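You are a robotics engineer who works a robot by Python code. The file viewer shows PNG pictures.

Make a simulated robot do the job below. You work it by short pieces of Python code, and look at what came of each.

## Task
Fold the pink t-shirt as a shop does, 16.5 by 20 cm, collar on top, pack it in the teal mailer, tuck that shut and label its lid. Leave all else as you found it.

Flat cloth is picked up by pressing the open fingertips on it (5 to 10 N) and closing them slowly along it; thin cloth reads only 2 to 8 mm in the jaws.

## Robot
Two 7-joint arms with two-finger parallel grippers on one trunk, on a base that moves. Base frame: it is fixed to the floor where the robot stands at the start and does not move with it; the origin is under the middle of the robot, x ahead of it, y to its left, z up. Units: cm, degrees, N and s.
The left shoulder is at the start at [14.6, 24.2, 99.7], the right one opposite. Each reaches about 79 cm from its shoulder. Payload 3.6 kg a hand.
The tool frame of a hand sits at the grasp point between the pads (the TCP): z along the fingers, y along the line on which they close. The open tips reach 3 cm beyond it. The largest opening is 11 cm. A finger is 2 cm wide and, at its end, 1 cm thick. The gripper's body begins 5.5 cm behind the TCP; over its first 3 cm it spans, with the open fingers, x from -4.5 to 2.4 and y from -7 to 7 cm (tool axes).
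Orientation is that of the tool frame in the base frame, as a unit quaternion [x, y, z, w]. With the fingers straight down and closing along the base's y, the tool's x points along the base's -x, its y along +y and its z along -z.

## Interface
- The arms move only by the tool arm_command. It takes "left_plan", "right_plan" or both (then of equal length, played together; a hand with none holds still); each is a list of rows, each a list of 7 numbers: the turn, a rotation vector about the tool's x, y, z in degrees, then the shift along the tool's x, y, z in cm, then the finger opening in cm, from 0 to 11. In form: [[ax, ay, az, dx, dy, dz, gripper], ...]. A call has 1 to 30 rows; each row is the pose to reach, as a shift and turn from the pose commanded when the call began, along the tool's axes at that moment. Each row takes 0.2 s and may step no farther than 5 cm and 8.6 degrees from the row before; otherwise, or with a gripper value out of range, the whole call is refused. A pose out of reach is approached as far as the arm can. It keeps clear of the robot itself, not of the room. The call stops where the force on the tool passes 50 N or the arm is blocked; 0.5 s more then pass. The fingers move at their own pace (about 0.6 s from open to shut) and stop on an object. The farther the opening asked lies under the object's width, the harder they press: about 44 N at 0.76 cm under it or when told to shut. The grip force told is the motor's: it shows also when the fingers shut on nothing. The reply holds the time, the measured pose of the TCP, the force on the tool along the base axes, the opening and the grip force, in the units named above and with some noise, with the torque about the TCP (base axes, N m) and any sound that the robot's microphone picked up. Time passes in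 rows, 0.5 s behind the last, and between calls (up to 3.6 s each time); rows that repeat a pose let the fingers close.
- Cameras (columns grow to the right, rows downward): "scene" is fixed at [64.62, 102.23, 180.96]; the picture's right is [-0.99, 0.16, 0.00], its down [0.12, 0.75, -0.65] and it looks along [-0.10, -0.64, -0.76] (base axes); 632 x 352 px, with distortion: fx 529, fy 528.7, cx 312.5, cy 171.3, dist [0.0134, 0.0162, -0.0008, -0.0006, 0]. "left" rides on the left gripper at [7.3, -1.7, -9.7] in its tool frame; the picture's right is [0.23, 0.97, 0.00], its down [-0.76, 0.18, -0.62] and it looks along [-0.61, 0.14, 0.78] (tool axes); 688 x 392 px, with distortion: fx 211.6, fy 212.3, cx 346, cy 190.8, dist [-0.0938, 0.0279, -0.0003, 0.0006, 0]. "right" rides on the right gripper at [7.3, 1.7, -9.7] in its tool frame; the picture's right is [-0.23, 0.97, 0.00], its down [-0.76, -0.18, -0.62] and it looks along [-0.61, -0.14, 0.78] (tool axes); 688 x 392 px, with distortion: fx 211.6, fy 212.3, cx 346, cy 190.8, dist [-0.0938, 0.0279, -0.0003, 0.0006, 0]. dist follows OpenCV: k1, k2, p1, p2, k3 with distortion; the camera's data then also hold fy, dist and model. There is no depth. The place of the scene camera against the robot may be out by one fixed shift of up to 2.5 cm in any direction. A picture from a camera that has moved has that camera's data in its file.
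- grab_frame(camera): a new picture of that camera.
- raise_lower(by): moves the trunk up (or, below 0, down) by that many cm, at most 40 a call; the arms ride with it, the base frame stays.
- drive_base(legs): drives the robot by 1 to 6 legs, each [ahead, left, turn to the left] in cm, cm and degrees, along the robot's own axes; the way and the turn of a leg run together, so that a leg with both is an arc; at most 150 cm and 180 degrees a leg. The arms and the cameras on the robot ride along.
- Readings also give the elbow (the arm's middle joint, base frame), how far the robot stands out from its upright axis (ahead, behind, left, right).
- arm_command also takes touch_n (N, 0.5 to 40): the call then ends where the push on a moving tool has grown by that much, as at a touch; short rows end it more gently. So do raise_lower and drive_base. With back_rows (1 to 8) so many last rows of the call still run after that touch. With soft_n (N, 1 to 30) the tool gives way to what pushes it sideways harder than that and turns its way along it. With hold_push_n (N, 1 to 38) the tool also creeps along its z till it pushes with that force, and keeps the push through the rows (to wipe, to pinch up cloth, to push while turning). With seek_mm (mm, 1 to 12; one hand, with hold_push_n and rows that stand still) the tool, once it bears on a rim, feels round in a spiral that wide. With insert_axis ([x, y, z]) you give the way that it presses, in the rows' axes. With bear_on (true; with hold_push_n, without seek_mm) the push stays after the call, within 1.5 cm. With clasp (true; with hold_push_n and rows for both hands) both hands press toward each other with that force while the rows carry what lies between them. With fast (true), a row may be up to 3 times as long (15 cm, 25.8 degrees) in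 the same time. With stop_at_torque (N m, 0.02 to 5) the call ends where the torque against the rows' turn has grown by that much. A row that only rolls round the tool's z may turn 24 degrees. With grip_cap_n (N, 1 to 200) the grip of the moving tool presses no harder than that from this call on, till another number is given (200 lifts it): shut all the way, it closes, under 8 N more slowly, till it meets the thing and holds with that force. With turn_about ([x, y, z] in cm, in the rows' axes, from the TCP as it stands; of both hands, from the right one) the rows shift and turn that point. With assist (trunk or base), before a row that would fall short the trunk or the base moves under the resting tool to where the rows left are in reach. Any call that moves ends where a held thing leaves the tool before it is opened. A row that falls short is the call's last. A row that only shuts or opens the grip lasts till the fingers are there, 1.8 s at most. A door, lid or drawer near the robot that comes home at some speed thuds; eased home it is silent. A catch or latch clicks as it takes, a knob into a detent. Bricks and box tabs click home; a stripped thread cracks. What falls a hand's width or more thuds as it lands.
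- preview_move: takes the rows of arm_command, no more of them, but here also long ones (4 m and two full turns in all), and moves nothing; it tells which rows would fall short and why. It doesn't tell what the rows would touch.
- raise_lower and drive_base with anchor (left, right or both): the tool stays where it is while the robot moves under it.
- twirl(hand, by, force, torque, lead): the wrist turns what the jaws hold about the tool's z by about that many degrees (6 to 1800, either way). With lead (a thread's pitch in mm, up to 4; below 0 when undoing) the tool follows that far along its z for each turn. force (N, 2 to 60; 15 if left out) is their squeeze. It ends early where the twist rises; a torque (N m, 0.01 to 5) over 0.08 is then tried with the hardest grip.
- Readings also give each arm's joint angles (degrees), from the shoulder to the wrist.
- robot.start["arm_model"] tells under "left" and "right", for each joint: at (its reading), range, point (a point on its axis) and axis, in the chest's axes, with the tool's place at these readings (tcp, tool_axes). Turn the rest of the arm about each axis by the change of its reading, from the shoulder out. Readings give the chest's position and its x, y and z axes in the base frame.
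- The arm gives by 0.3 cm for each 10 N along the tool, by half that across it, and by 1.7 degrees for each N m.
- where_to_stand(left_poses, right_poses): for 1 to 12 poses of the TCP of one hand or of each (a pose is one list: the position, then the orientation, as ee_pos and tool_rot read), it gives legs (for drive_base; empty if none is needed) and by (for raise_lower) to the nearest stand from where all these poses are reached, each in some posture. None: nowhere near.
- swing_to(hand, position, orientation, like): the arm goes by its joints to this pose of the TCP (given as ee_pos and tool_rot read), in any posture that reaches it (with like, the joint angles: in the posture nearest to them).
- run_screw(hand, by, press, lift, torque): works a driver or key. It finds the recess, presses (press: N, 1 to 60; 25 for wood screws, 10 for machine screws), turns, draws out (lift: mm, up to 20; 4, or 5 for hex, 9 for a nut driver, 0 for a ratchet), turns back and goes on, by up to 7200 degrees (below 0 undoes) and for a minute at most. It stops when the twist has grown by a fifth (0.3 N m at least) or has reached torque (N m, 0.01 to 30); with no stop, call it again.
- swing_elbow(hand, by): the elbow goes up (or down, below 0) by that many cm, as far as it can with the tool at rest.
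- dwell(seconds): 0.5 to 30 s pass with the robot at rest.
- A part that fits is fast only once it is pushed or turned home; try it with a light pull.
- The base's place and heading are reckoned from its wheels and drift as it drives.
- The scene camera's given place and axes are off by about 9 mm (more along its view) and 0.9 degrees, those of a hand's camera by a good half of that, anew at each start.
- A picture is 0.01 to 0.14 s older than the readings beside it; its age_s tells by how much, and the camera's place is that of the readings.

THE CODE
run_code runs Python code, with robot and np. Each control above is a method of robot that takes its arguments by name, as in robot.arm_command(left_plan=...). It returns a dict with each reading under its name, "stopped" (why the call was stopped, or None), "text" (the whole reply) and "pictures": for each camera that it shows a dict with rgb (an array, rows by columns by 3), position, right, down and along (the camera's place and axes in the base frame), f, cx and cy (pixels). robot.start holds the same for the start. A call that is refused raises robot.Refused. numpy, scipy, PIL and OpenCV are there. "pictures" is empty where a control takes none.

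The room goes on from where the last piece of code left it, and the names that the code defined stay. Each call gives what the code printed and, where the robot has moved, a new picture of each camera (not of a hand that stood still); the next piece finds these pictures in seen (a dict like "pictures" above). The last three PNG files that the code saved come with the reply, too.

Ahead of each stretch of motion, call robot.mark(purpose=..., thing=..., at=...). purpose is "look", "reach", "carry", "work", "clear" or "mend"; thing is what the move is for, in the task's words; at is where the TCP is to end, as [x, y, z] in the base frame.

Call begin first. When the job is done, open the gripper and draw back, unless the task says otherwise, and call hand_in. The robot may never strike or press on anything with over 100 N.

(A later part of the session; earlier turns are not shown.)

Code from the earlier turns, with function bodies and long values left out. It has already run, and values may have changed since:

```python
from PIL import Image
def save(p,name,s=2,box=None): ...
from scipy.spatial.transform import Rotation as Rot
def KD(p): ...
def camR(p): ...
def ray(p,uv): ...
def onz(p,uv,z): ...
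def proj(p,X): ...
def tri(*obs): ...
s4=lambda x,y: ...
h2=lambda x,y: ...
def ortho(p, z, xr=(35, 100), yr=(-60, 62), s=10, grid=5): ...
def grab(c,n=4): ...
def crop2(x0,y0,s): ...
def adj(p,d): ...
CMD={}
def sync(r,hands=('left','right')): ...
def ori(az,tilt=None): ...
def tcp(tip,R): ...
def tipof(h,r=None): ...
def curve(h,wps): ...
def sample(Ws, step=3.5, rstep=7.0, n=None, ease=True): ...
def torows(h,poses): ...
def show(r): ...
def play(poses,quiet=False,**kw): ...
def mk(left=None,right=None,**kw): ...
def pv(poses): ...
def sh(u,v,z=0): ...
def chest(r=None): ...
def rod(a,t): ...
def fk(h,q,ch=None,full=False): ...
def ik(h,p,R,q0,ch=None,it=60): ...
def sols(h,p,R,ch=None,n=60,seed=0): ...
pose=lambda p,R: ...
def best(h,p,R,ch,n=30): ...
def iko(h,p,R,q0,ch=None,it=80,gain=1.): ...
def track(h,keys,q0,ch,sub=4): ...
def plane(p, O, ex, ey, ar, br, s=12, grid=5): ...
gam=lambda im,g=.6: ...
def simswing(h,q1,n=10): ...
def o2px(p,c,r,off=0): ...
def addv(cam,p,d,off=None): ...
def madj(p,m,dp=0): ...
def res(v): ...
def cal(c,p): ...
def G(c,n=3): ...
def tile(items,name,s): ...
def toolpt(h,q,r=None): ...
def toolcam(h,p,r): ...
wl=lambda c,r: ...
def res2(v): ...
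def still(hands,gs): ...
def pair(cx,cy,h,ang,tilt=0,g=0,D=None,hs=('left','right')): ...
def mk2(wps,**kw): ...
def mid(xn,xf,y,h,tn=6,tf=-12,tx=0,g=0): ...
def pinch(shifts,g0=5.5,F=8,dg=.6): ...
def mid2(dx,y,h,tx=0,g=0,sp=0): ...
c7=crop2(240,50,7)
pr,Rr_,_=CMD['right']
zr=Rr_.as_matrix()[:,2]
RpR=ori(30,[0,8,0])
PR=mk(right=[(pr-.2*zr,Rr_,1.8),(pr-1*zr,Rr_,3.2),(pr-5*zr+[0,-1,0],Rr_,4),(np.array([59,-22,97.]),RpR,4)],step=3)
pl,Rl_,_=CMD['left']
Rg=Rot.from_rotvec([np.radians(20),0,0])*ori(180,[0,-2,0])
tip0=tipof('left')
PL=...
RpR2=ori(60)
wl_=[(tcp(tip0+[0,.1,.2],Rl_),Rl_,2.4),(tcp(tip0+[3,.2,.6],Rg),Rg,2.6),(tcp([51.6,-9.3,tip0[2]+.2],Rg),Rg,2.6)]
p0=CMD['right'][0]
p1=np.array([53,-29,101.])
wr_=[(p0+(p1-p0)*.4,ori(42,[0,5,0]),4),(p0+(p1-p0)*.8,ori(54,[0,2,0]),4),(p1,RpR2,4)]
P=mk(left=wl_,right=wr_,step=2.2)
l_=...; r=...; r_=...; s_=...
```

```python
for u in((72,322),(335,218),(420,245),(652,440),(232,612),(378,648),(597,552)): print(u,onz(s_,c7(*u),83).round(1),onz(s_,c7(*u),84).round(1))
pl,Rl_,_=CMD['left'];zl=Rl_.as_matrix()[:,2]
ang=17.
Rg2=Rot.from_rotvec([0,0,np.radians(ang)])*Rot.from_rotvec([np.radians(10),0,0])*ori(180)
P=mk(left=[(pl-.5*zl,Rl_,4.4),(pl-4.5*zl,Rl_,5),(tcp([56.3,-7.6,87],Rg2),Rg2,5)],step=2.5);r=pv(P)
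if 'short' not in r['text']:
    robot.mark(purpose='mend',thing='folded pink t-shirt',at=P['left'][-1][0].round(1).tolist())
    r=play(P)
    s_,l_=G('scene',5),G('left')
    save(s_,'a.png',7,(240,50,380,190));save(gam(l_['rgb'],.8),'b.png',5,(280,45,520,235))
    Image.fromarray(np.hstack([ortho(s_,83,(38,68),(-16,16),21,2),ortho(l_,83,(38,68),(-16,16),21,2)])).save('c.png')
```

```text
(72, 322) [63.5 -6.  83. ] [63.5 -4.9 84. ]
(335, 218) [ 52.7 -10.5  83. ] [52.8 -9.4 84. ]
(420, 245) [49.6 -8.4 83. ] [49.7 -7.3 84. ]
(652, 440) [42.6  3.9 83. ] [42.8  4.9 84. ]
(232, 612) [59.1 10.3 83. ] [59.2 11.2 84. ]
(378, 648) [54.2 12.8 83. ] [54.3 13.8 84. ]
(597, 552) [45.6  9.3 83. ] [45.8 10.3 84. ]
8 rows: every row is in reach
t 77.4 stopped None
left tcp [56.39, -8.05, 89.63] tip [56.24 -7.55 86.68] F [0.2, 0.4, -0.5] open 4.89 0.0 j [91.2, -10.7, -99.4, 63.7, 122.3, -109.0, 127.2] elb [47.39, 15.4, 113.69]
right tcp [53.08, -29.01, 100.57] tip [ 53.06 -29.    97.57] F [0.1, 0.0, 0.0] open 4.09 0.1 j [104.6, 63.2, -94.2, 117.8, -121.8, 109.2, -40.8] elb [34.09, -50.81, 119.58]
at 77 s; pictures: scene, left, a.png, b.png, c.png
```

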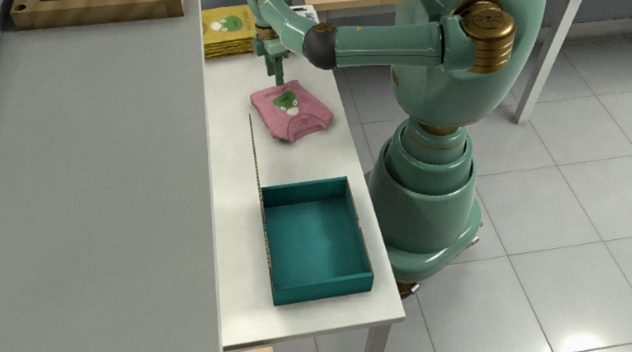

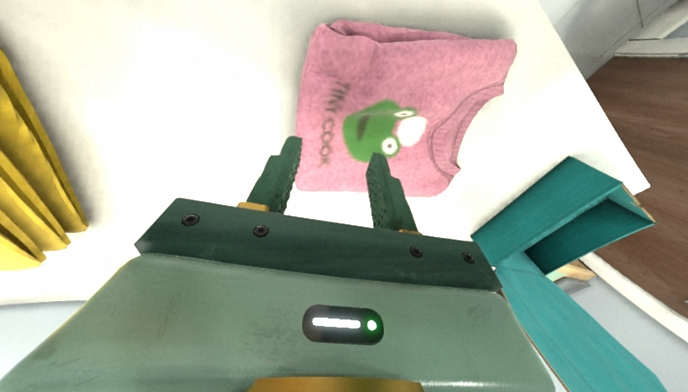

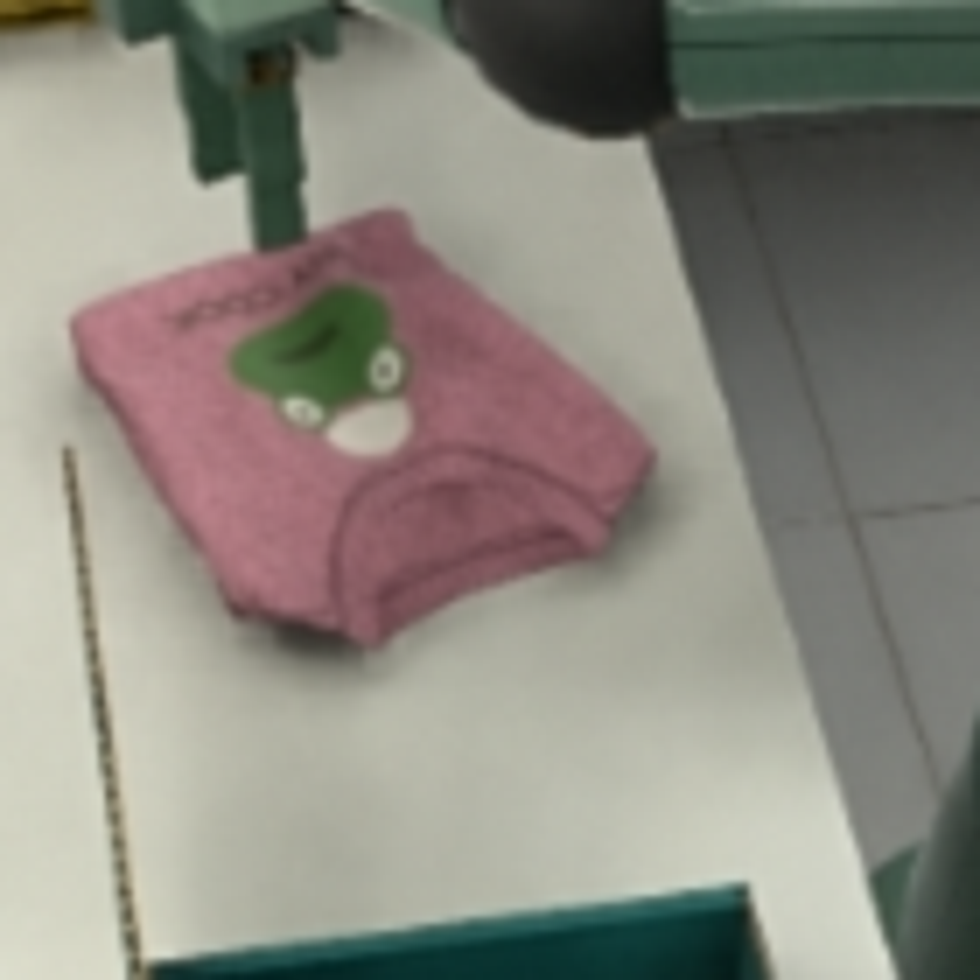

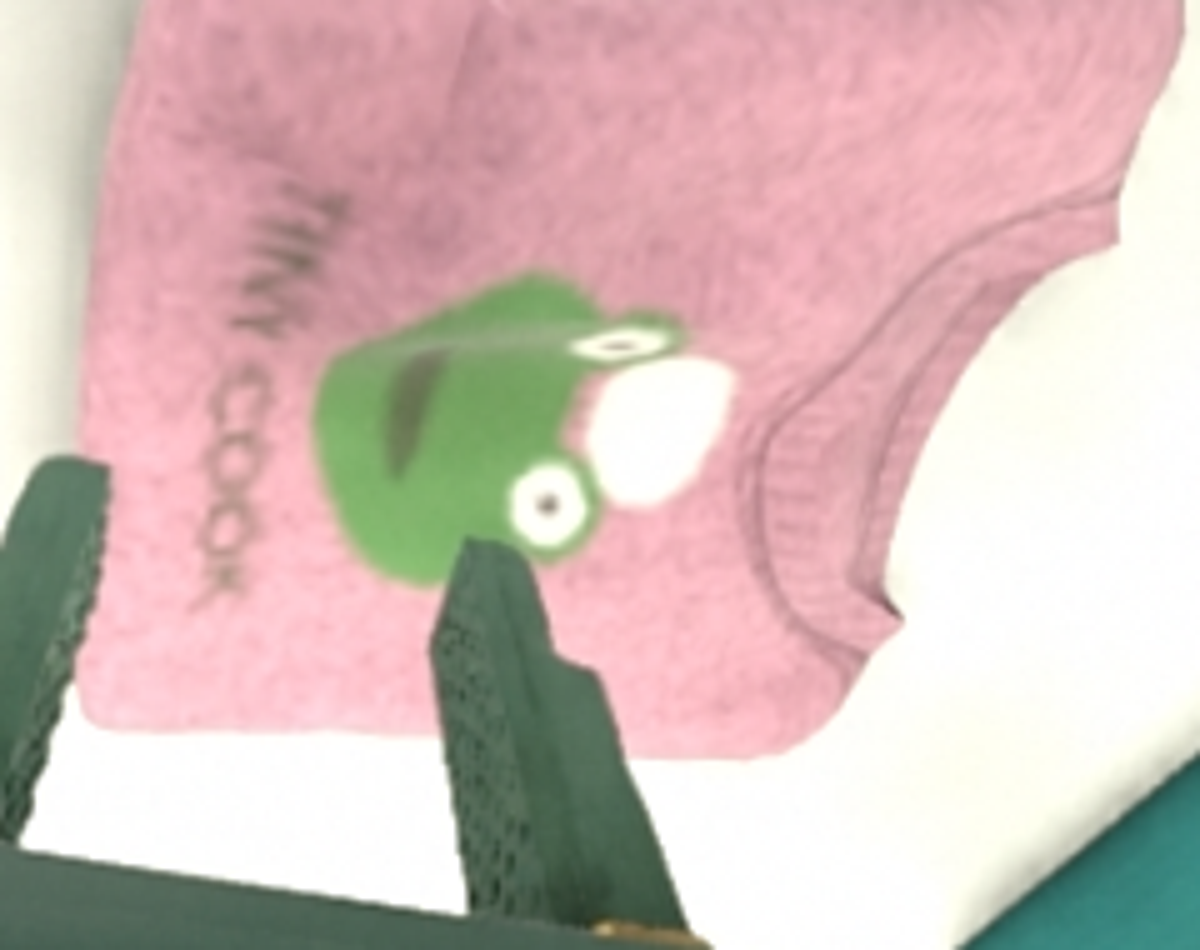

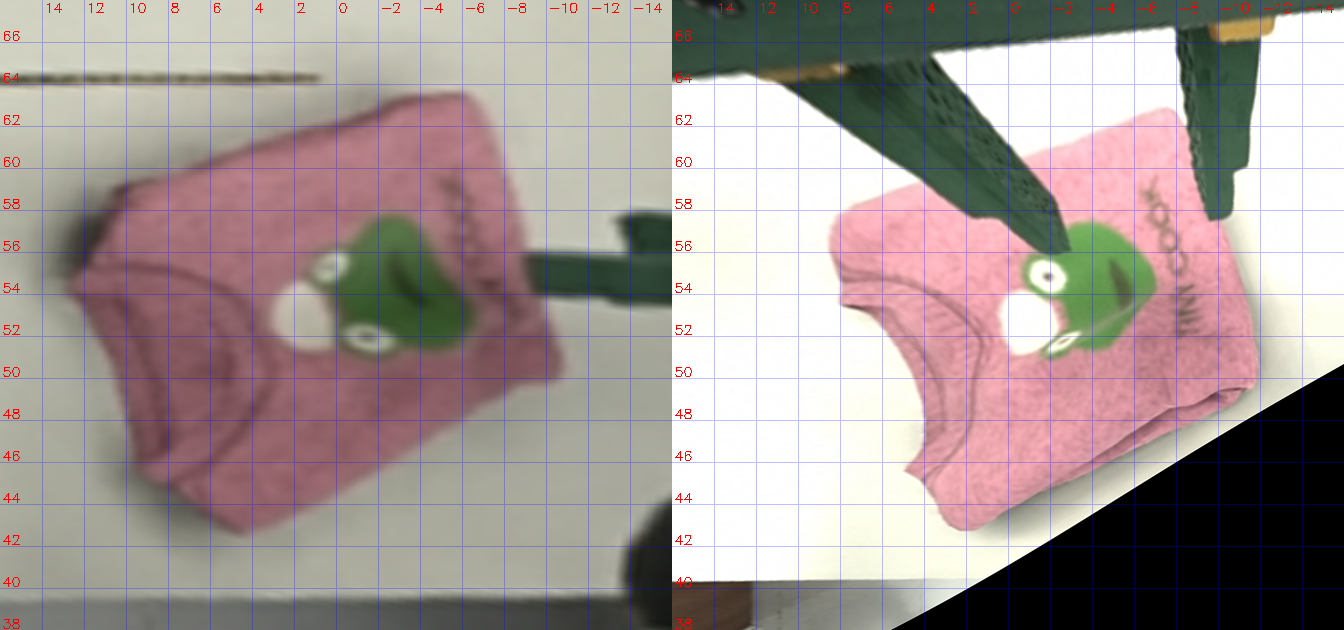

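```python
ang=18.;ax=np.array([-np.sin(np.radians(ang)),np.cos(np.radians(ang)),0])
Rg2=Rot.from_rotvec([0,0,np.radians(ang)])*Rot.from_rotvec([np.radians(8),0,0])*ori(180)
g_=np.array([55.9,-8.6,80.6])
robot.mark(purpose='reach',thing='folded pink t-shirt',at=tcp(g_,Rg2).round(1).tolist())
r=play(mk(left=[(tcp(g_+[0,0,3],Rg2),Rg2,4.3),(tcp(g_,Rg2),Rg2,4.3)],step=1.6))
save(G('left'),'a.png',5,(280,45,520,235))
p=CMD['left'][0]
P={'left':[[p+ax*1.5*min(1,(4.3-g)/3.6),Rg2,g] for g in(3.6,2.9,2.2,1.5,0,0)]}
r=play(P)
save(G('scene'),'b.png',7,(240,50,380,190))
```

```text
t 79.3 stopped None
left tcp [55.93, -9.01, 83.24] tip [55.8  -8.59 80.27] F [0.0, 0.5, 1.5] open 4.3 0.1 j [83.2, -13.2, -101.3, 57.6, 112.6, -101.4, 122.6] elb [46.1, 14.19, 109.71]
right tcp [53.08, -28.99, 100.58] tip [ 53.06 -28.98  97.58] F [0.1, 0.0, 0.1] open 4.09 0.1 j [104.6, 63.2, -94.2, 117.8, -121.8, 109.2, -40.8] elb [34.09, -50.81, 119.58]
t 80.8 stopped None
left tcp [55.51, -7.6, 83.39] tip [55.37 -7.2  80.42] F [0.7, -1.1, 4.3] open 0.55 11.2 j [83.9, -9.5, -101.5, 63.5, 112.4, -100.9, 124.5] elb [46.71, 16.1, 109.81]
right tcp [53.07, -29.0, 100.58] tip [ 53.05 -28.99  97.58] F [0.1, 0.2, 0.0] open 4.09 0.1 j [104.6, 63.2, -94.2, 117.8, -121.8, 109.2, -40.8] elb [34.09, -50.81, 119.58]
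at 81 s; pictures: scene, left, a.png, b.png
```

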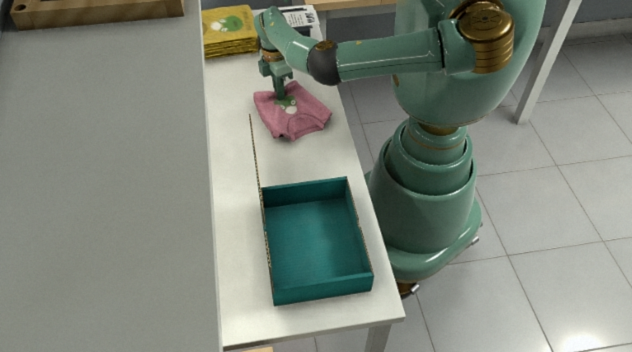

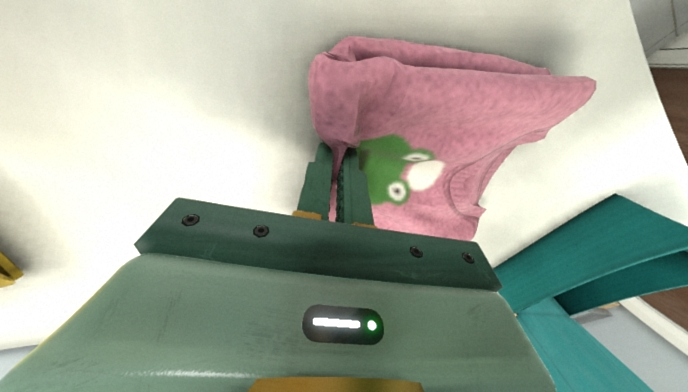

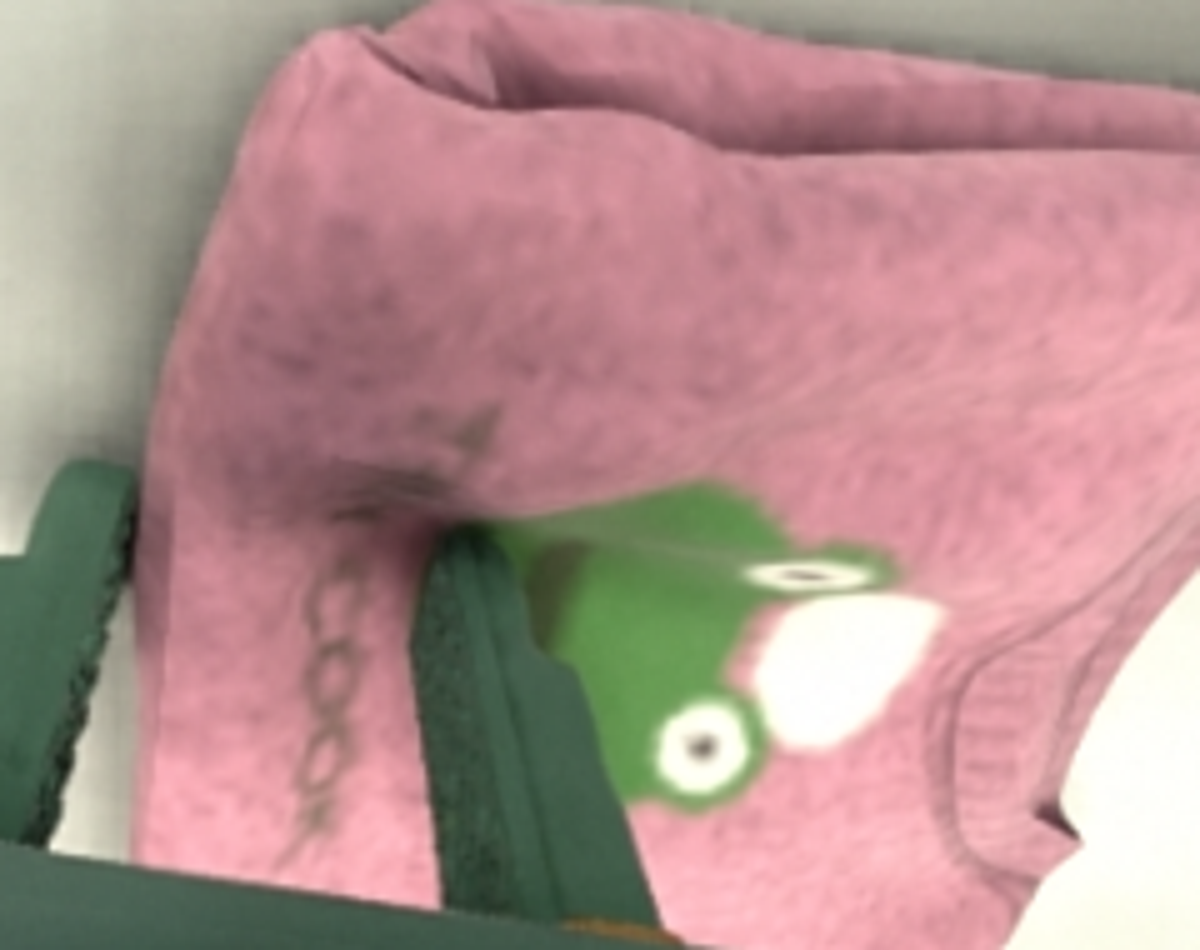

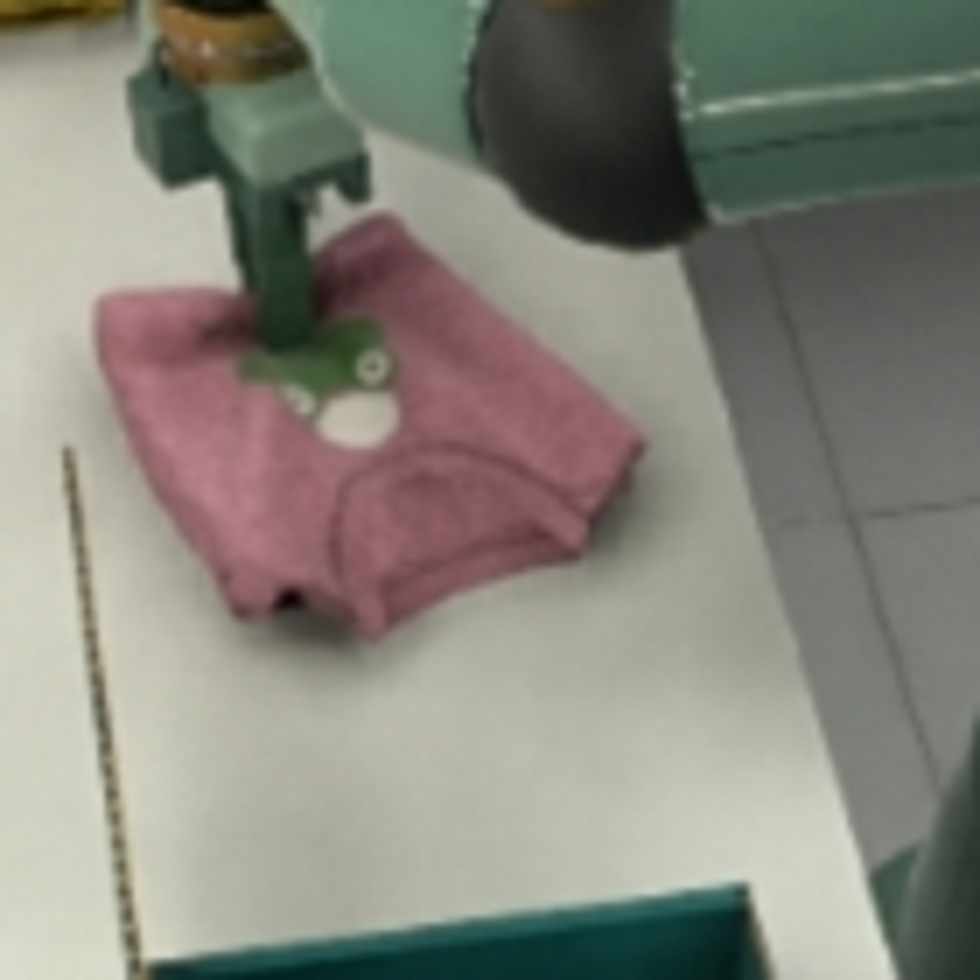

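```python
Rv=ori(180)
Ra=lambda a,tx=0:Rot.from_rotvec([0,0,np.radians(a)])*Rot.from_rotvec([np.radians(tx),0,0])*ori(180)
W=[(tcp([55,-6,85],Ra(18,8)),Ra(18,8),0),(tcp([53.2,-.5,92.5],Ra(17,4)),Ra(17,4),0),(tcp([51.5,6,99],Ra(12)),Ra(12),0),(tcp([53,16,107],Rv),Rv,0)]
P=mk(left=W,step=2.2);r=pv(P)
if 'short' not in r['text']:
    robot.mark(purpose='carry',thing='folded pink t-shirt',at=[54,33.5,84.5])
    r=play(P);sync(r)
    s_,l_=G('scene',5),G('left')
    save(s_,'a.png',6,(220,30,380,200));save(gam(l_['rgb'],.8),'b.png',5,(230,0,470,220))
```

```text
19 rows: every row is in reach
t 85.1 stopped None
left tcp [53.0, 16.01, 109.77] tip [ 53.01  16.02 106.77] F [0.4, -0.1, -0.7] open 0.5 10.0 j [113.5, 41.3, -87.6, 113.5, 145.6, -119.4, 113.7] elb [42.11, 42.49, 124.71]
right tcp [53.08, -28.97, 100.58] tip [ 53.06 -28.96  97.58] F [0.0, 0.1, -0.1] open 4.09 0.1 j [104.6, 63.2, -94.2, 117.8, -121.8, 109.2, -40.8] elb [34.09, -50.81, 119.58]
at 85 s; pictures: scene, left, a.png, b.png
```

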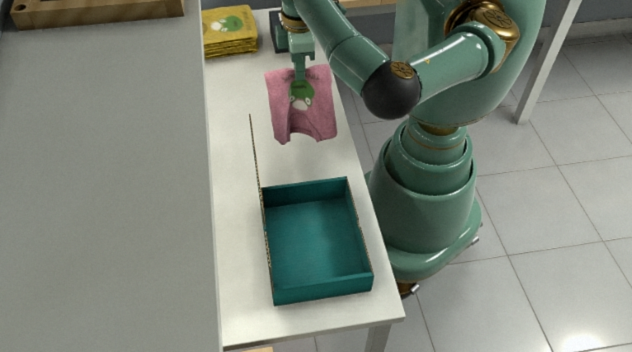

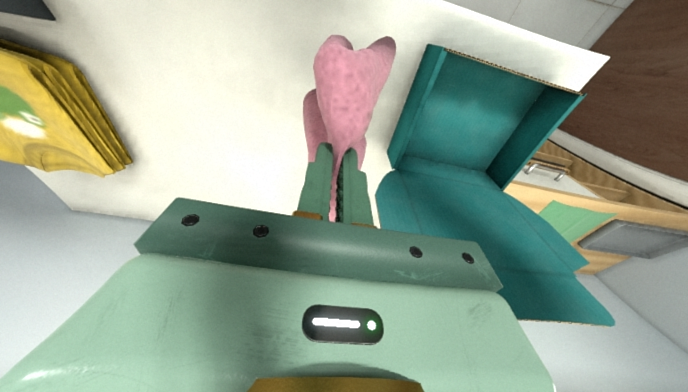

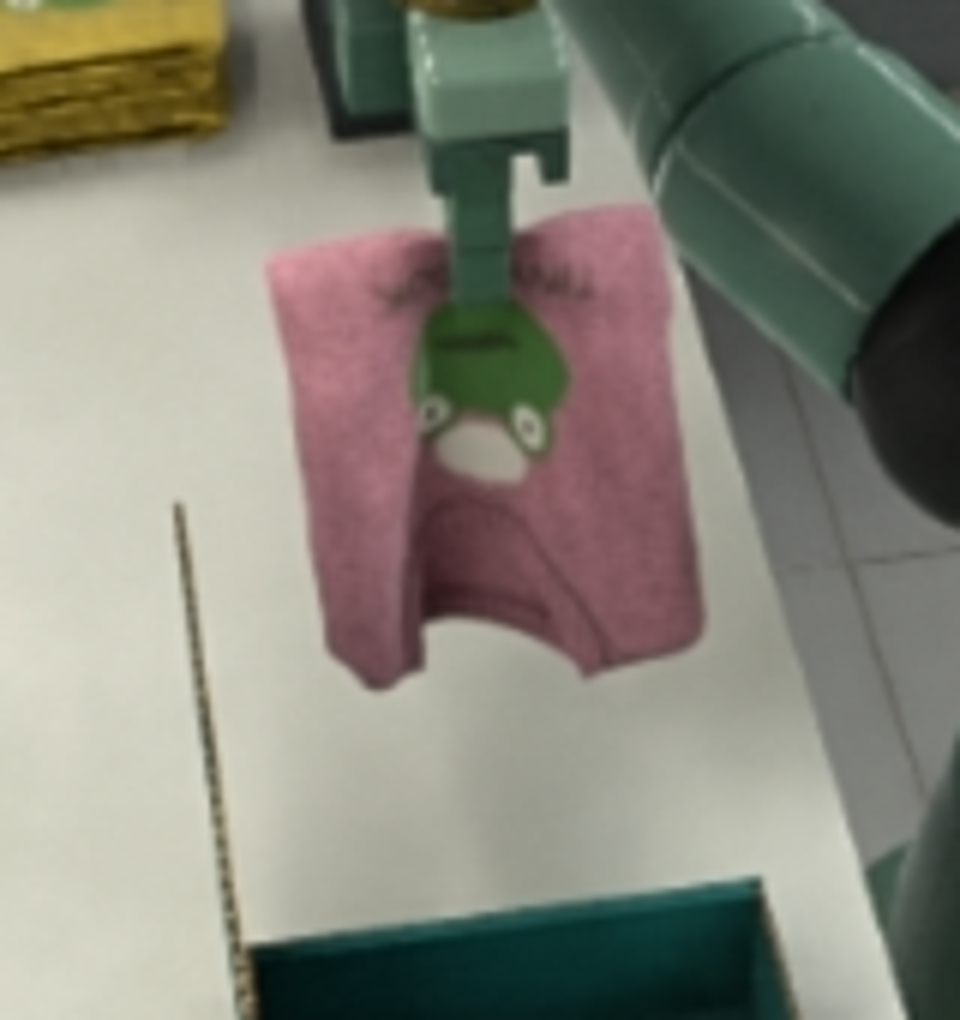

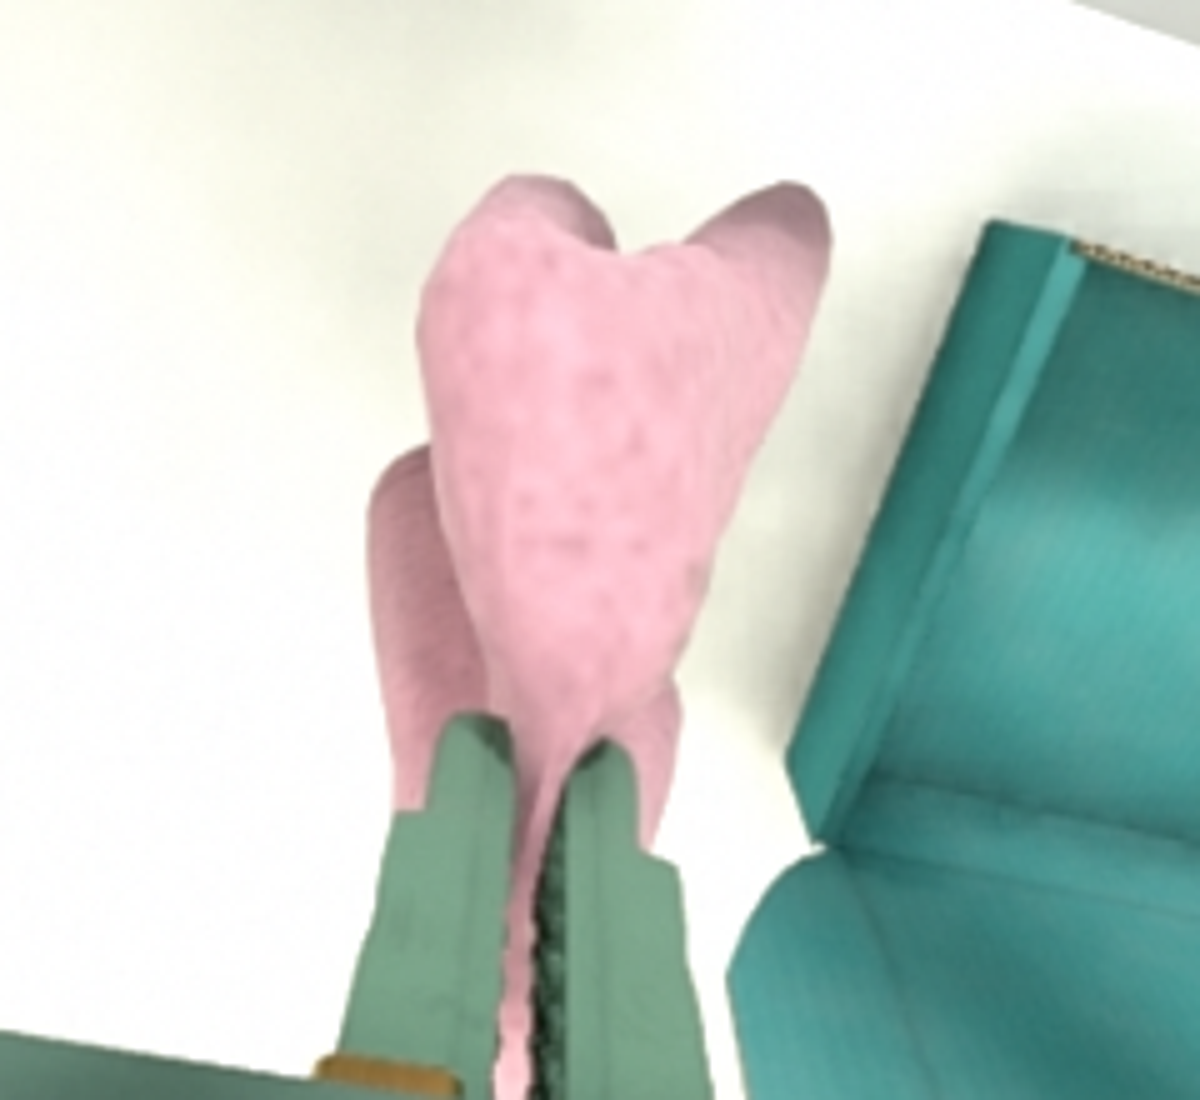

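```python
c6=crop2(220,30,6);cb=crop2(230,0,5)
print('top',onz(s_,c6(266,265),108.5).round(1),onz(s_,c6(662,205),108.5).round(1))
print('near shoulder',tri((s_,c6(703,635)),(l_,cb(795,185))),'hem',onz(l_,cb(530,178),92).round(1))
print('far',onz(s_,c6(330,650),92).round(1),[onz(s_,c6(378,688),z).round(1) for z in(89,91)],'colN',[onz(s_,c6(588,680),z).round(1) for z in(88,90)])
for n,u in dict(NRtop=cb(1062,237),NRin=cb(1090,262),FRtop=cb(815,848)).items(): print(n,onz(l_,u,86.9).round(2))
print(onz(l_,(584,95),86.9).round(2),onz(l_,(502,187),86.9).round(2))
W=[(tcp([54,36,108],Rv),Rv,0),(tcp([54,46.5,106],Rv),Rv,0),(tcp([54,48,101],Rv),Rv,0),(tcp([54,51,98],Rv),Rv,0)]
P=mk(left=W,step=2.8);r=pv(P)
```

```text
top [ 60.3  16.4 108.5] [ 46.2  15.3 108.5]
near shoulder (array([44.97, 20.15, 91.48]), [0.02, 0.02]) hem [46.2 14.3 92. ]
far [59.2 19.2 92. ] [array([57.4, 18.7, 89. ]), array([57.6, 20.5, 91. ])] colN [array([49.1, 18.6, 88. ]), array([49.5, 20.4, 90. ])]
NRtop [44.24 28.52 86.9 ]
NRin [44.59 29.57 86.9 ]
FRtop [64.55 28.82 86.9 ]
[44.27 54.27 86.9 ] [63.5  53.58 86.9 ]
17 rows: every row is in reach
at 87 s; pictures: scene
```

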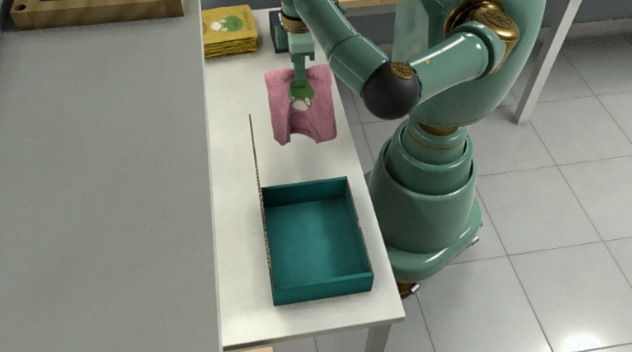

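```python
XB=54.4
W=[(tcp([XB,36,108],Rv),Rv,0),(tcp([XB,46,106.3],Rv),Rv,0),(tcp([XB,47.8,101.3],Rv),Rv,0),(tcp([XB,51,98.2],Rv),Rv,0)]
robot.mark(purpose='carry',thing='folded pink t-shirt',at=[XB,33.6,84.8])
r=play(mk(left=W,step=2.5))
s_,l_=G('scene',5),G('left')
save(gam(s_['rgb']),'a.png',6,(230,130,400,310));save(gam(l_['rgb'],.8),'b.png',4,(160,0,480,240))
```

```text
t 91.4 stopped None
left tcp [54.42, 50.92, 101.22] tip [54.43 50.91 98.22] F [0.3, 0.2, -0.5] open 0.5 10.0 j [94.9, 80.4, -81.9, 93.0, 128.1, -115.6, 51.3] elb [25.68, 54.4, 118.08]
right tcp [53.08, -28.96, 100.59] tip [ 53.06 -28.95  97.59] F [0.2, 0.1, -0.1] open 4.09 0.1 j [104.4, 63.1, -94.2, 117.8, -121.9, 109.1, -40.7] elb [34.11, -50.81, 119.7]
at 91 s; pictures: scene, left, a.png, b.png
```

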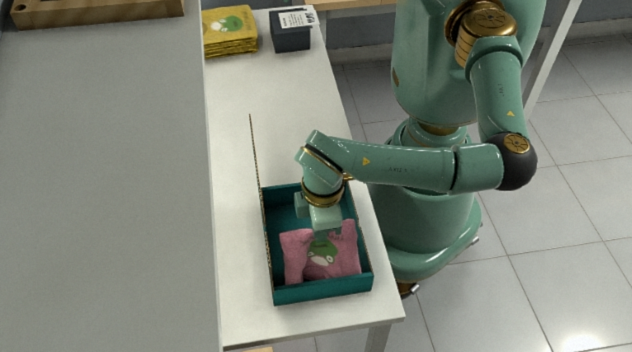

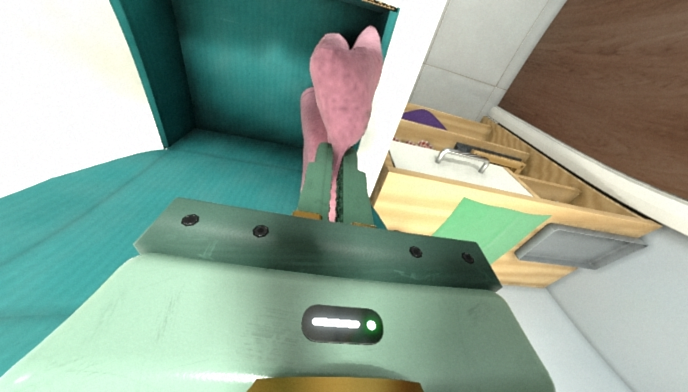

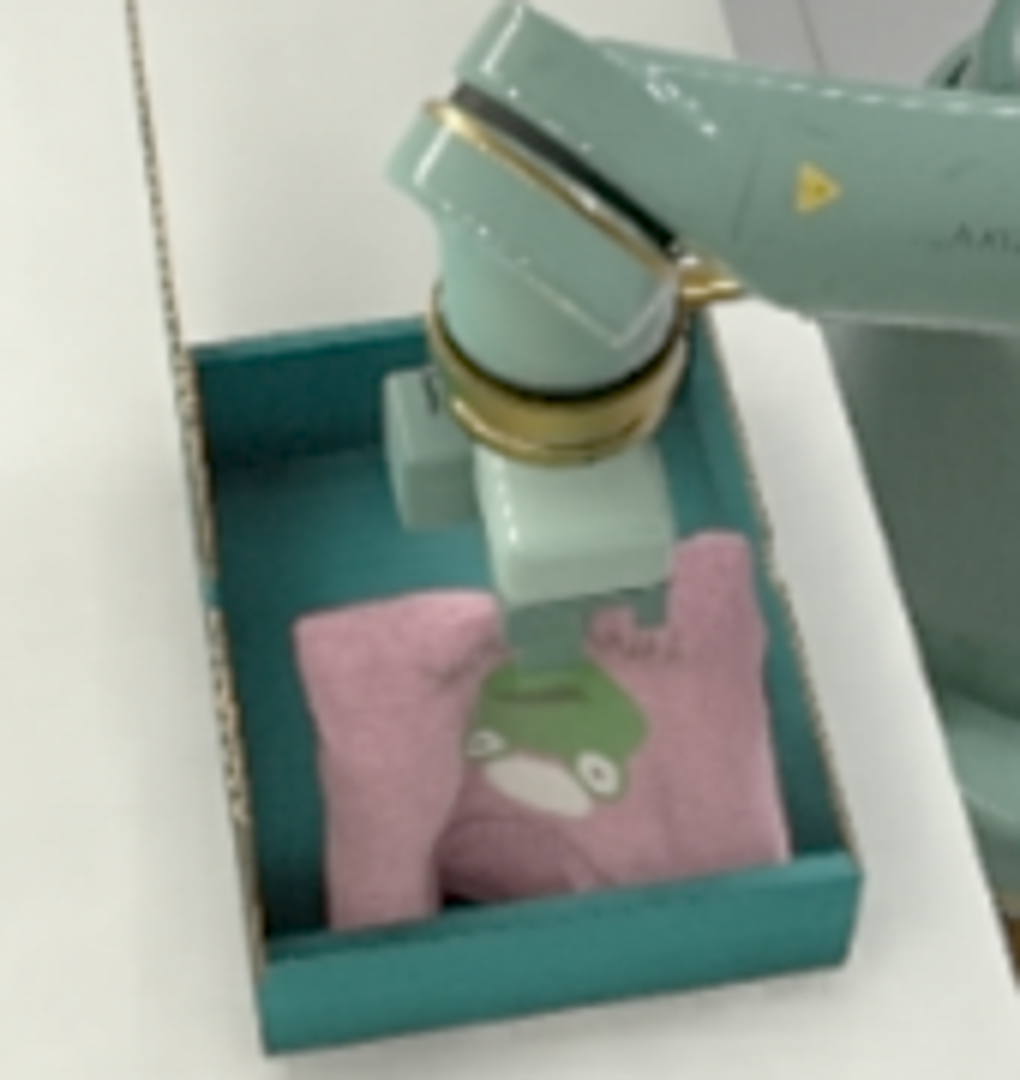

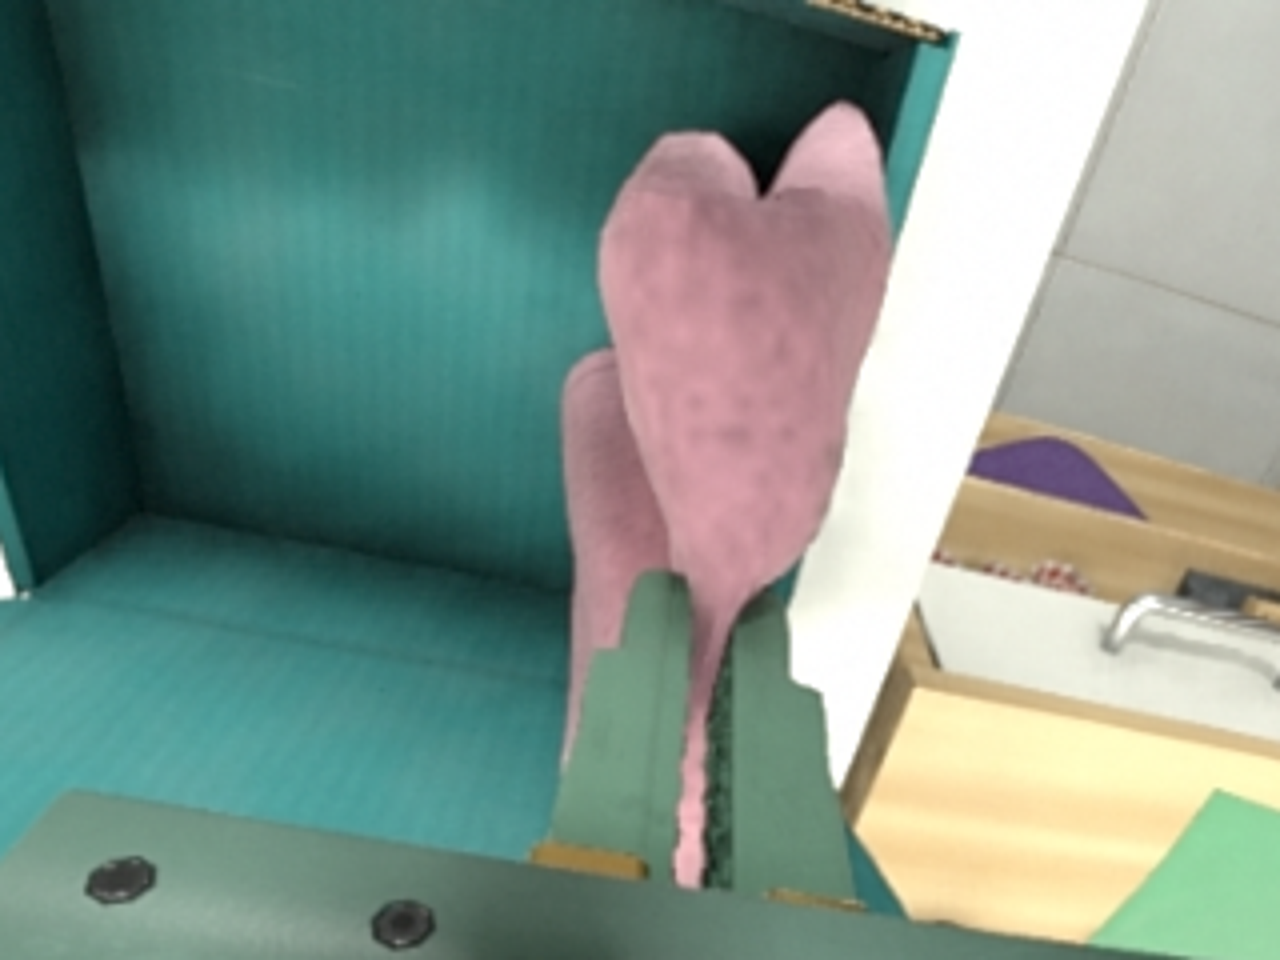

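```python
W=[(tcp([XB,y,z],Ra(0,t)),Ra(0,t),0) for y,z,t in((50.4,95.5,10),(47,93.9,22),(41,91.6,22),(36,86.9,14),(33.6,81.9,5))]
P=mk(left=W,step=1.8);r=pv(P)
if 'short' not in r['text']:
    robot.mark(purpose='carry',thing='folded pink t-shirt',at=W[-1][0].round(1).tolist())
    r=play(P)
    s_,l_=G('scene',5),G('left')
    save(gam(s_['rgb']),'a.png',6,(230,130,400,310));save(gam(l_['rgb'],.8),'b.png',3,(240,0,640,260))
```

```text
17 rows: every row is in reach
t 95.8 stopped None
left tcp [54.44, 33.3, 84.89] tip [54.44 33.58 81.9 ] F [0.2, 0.7, 0.5] open 0.5 9.1 j [75.0, 61.7, -87.0, 107.6, 99.2, -96.3, 77.3] elb [33.5, 50.2, 111.38]
right tcp [53.08, -28.97, 100.59] tip [ 53.06 -28.96  97.59] F [0.1, 0.1, -0.1] open 4.09 0.1 j [104.4, 63.1, -94.2, 117.8, -121.9, 109.1, -40.7] elb [34.11, -50.81, 119.7]
at 96 s; pictures: scene, left, a.png, b.png
```

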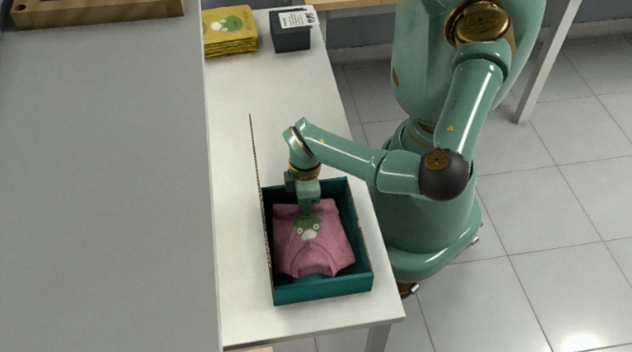

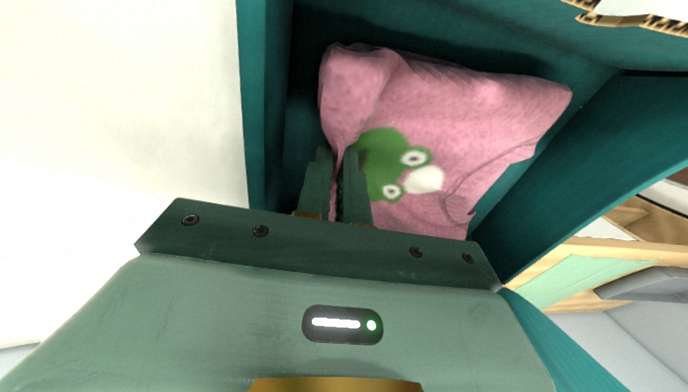

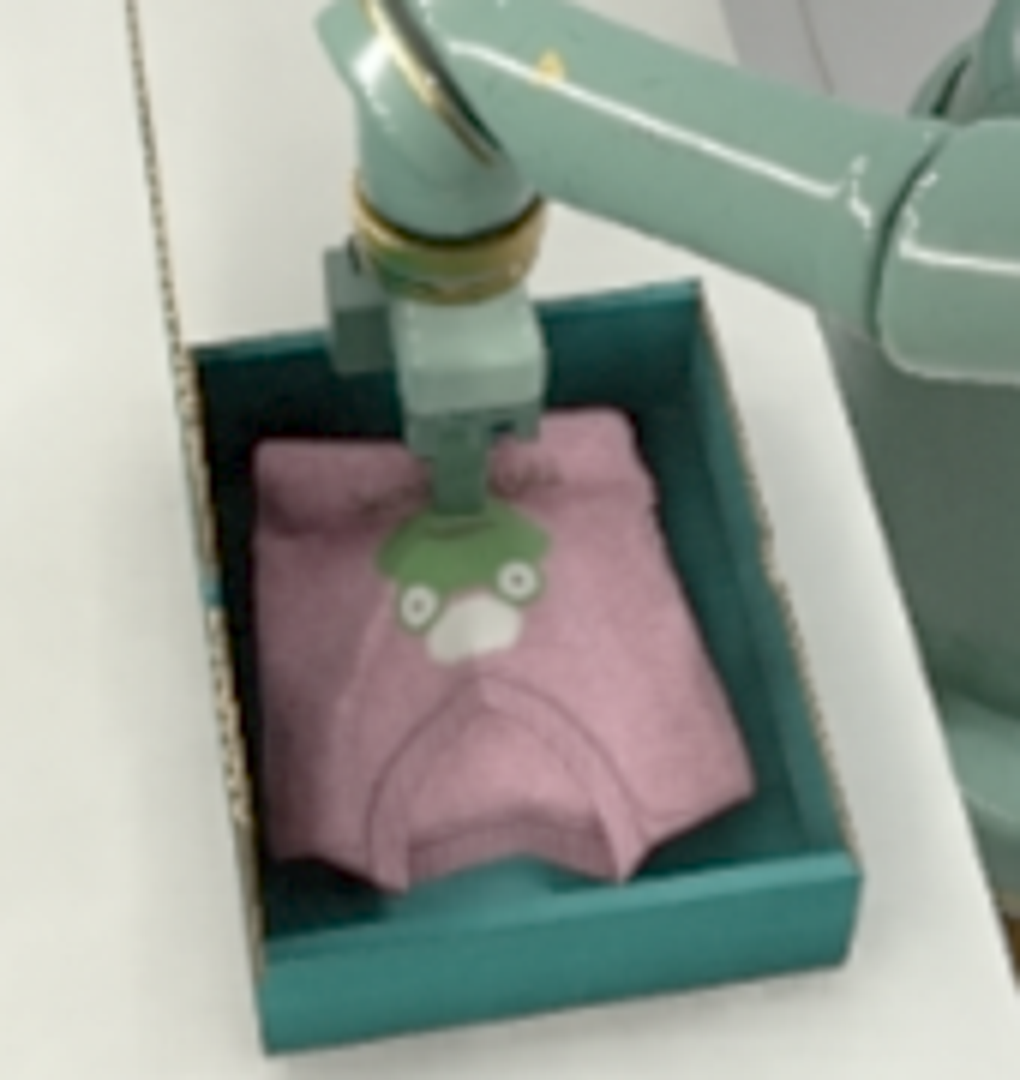

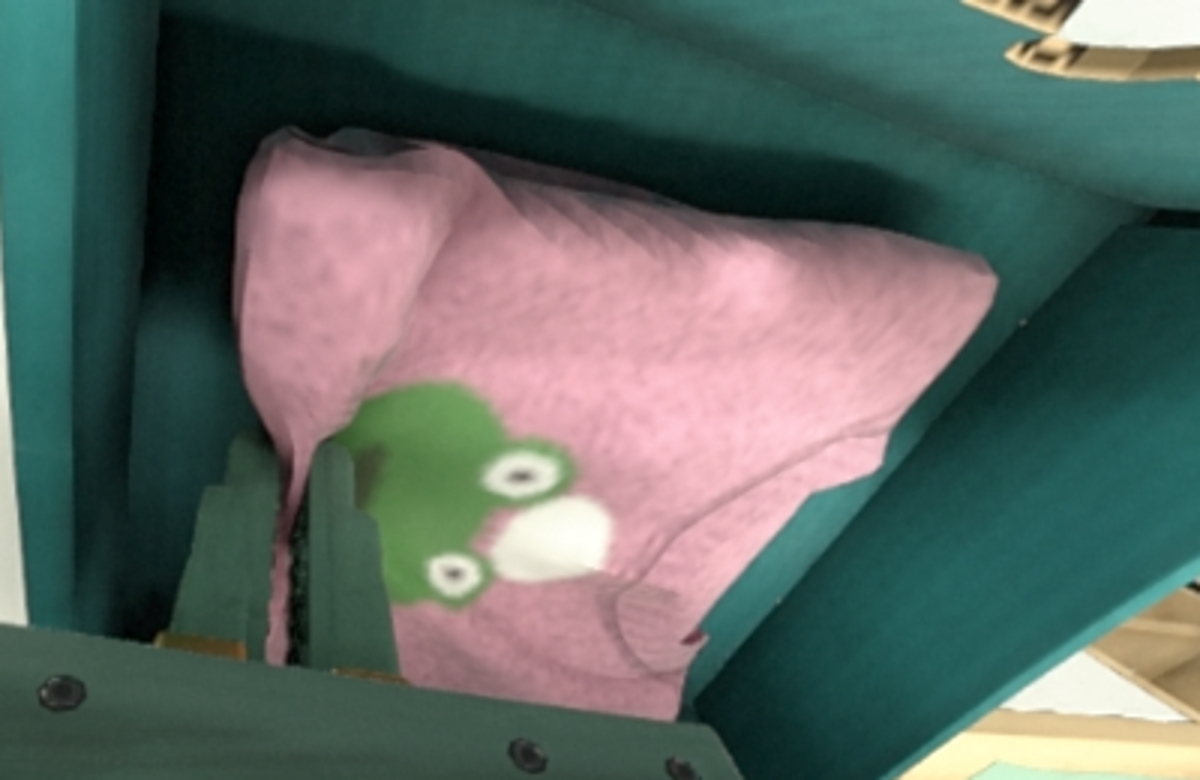

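```python
Rl_=CMD['left'][1]
W=[(tcp([XB,33.5,81.9],Rl_),Rl_,1.8),(tcp([XB,33.5,82.3],Rl_),Rl_,3.2),(tcp([XB,33.4,87.5],Rl_),Rl_,3.4),(tcp([51.5,38,98],Rv),Rv,6)]
robot.mark(purpose='clear',thing='folded pink t-shirt',at=W[-1][0].round(1).tolist())
r=play(mk(left=W,step=2.6));sync(r)
s_,l_=G('scene',6),G('left',5)
save(gam(s_['rgb']),'a.png',7,(245,160,385,310));save(gam(l_['rgb'],.8),'b.png',4,(200,20,540,260))
Image.fromarray(gam(np.hstack([ortho(s_,82,(42,66),(27,56),24,2),ortho(l_,82,(42,66),(27,56),24,2)]),.8)).save('c.png')
```

```text
t 98.8 stopped None
left tcp [51.53, 37.97, 100.99] tip [51.52 37.98 97.99] F [0.4, 0.1, -0.3] open 6.09 0.0 j [93.0, 76.9, -80.1, 116.2, 129.6, -116.2, 78.0] elb [27.5, 53.8, 117.68]
right tcp [53.07, -28.97, 100.59] tip [ 53.05 -28.96  97.59] F [0.0, 0.2, 0.0] open 4.09 0.1 j [104.4, 63.1, -94.2, 117.8, -121.9, 109.1, -40.7] elb [34.11, -50.81, 119.7]
at 99 s; pictures: scene, left, a.png, b.png, c.png
```

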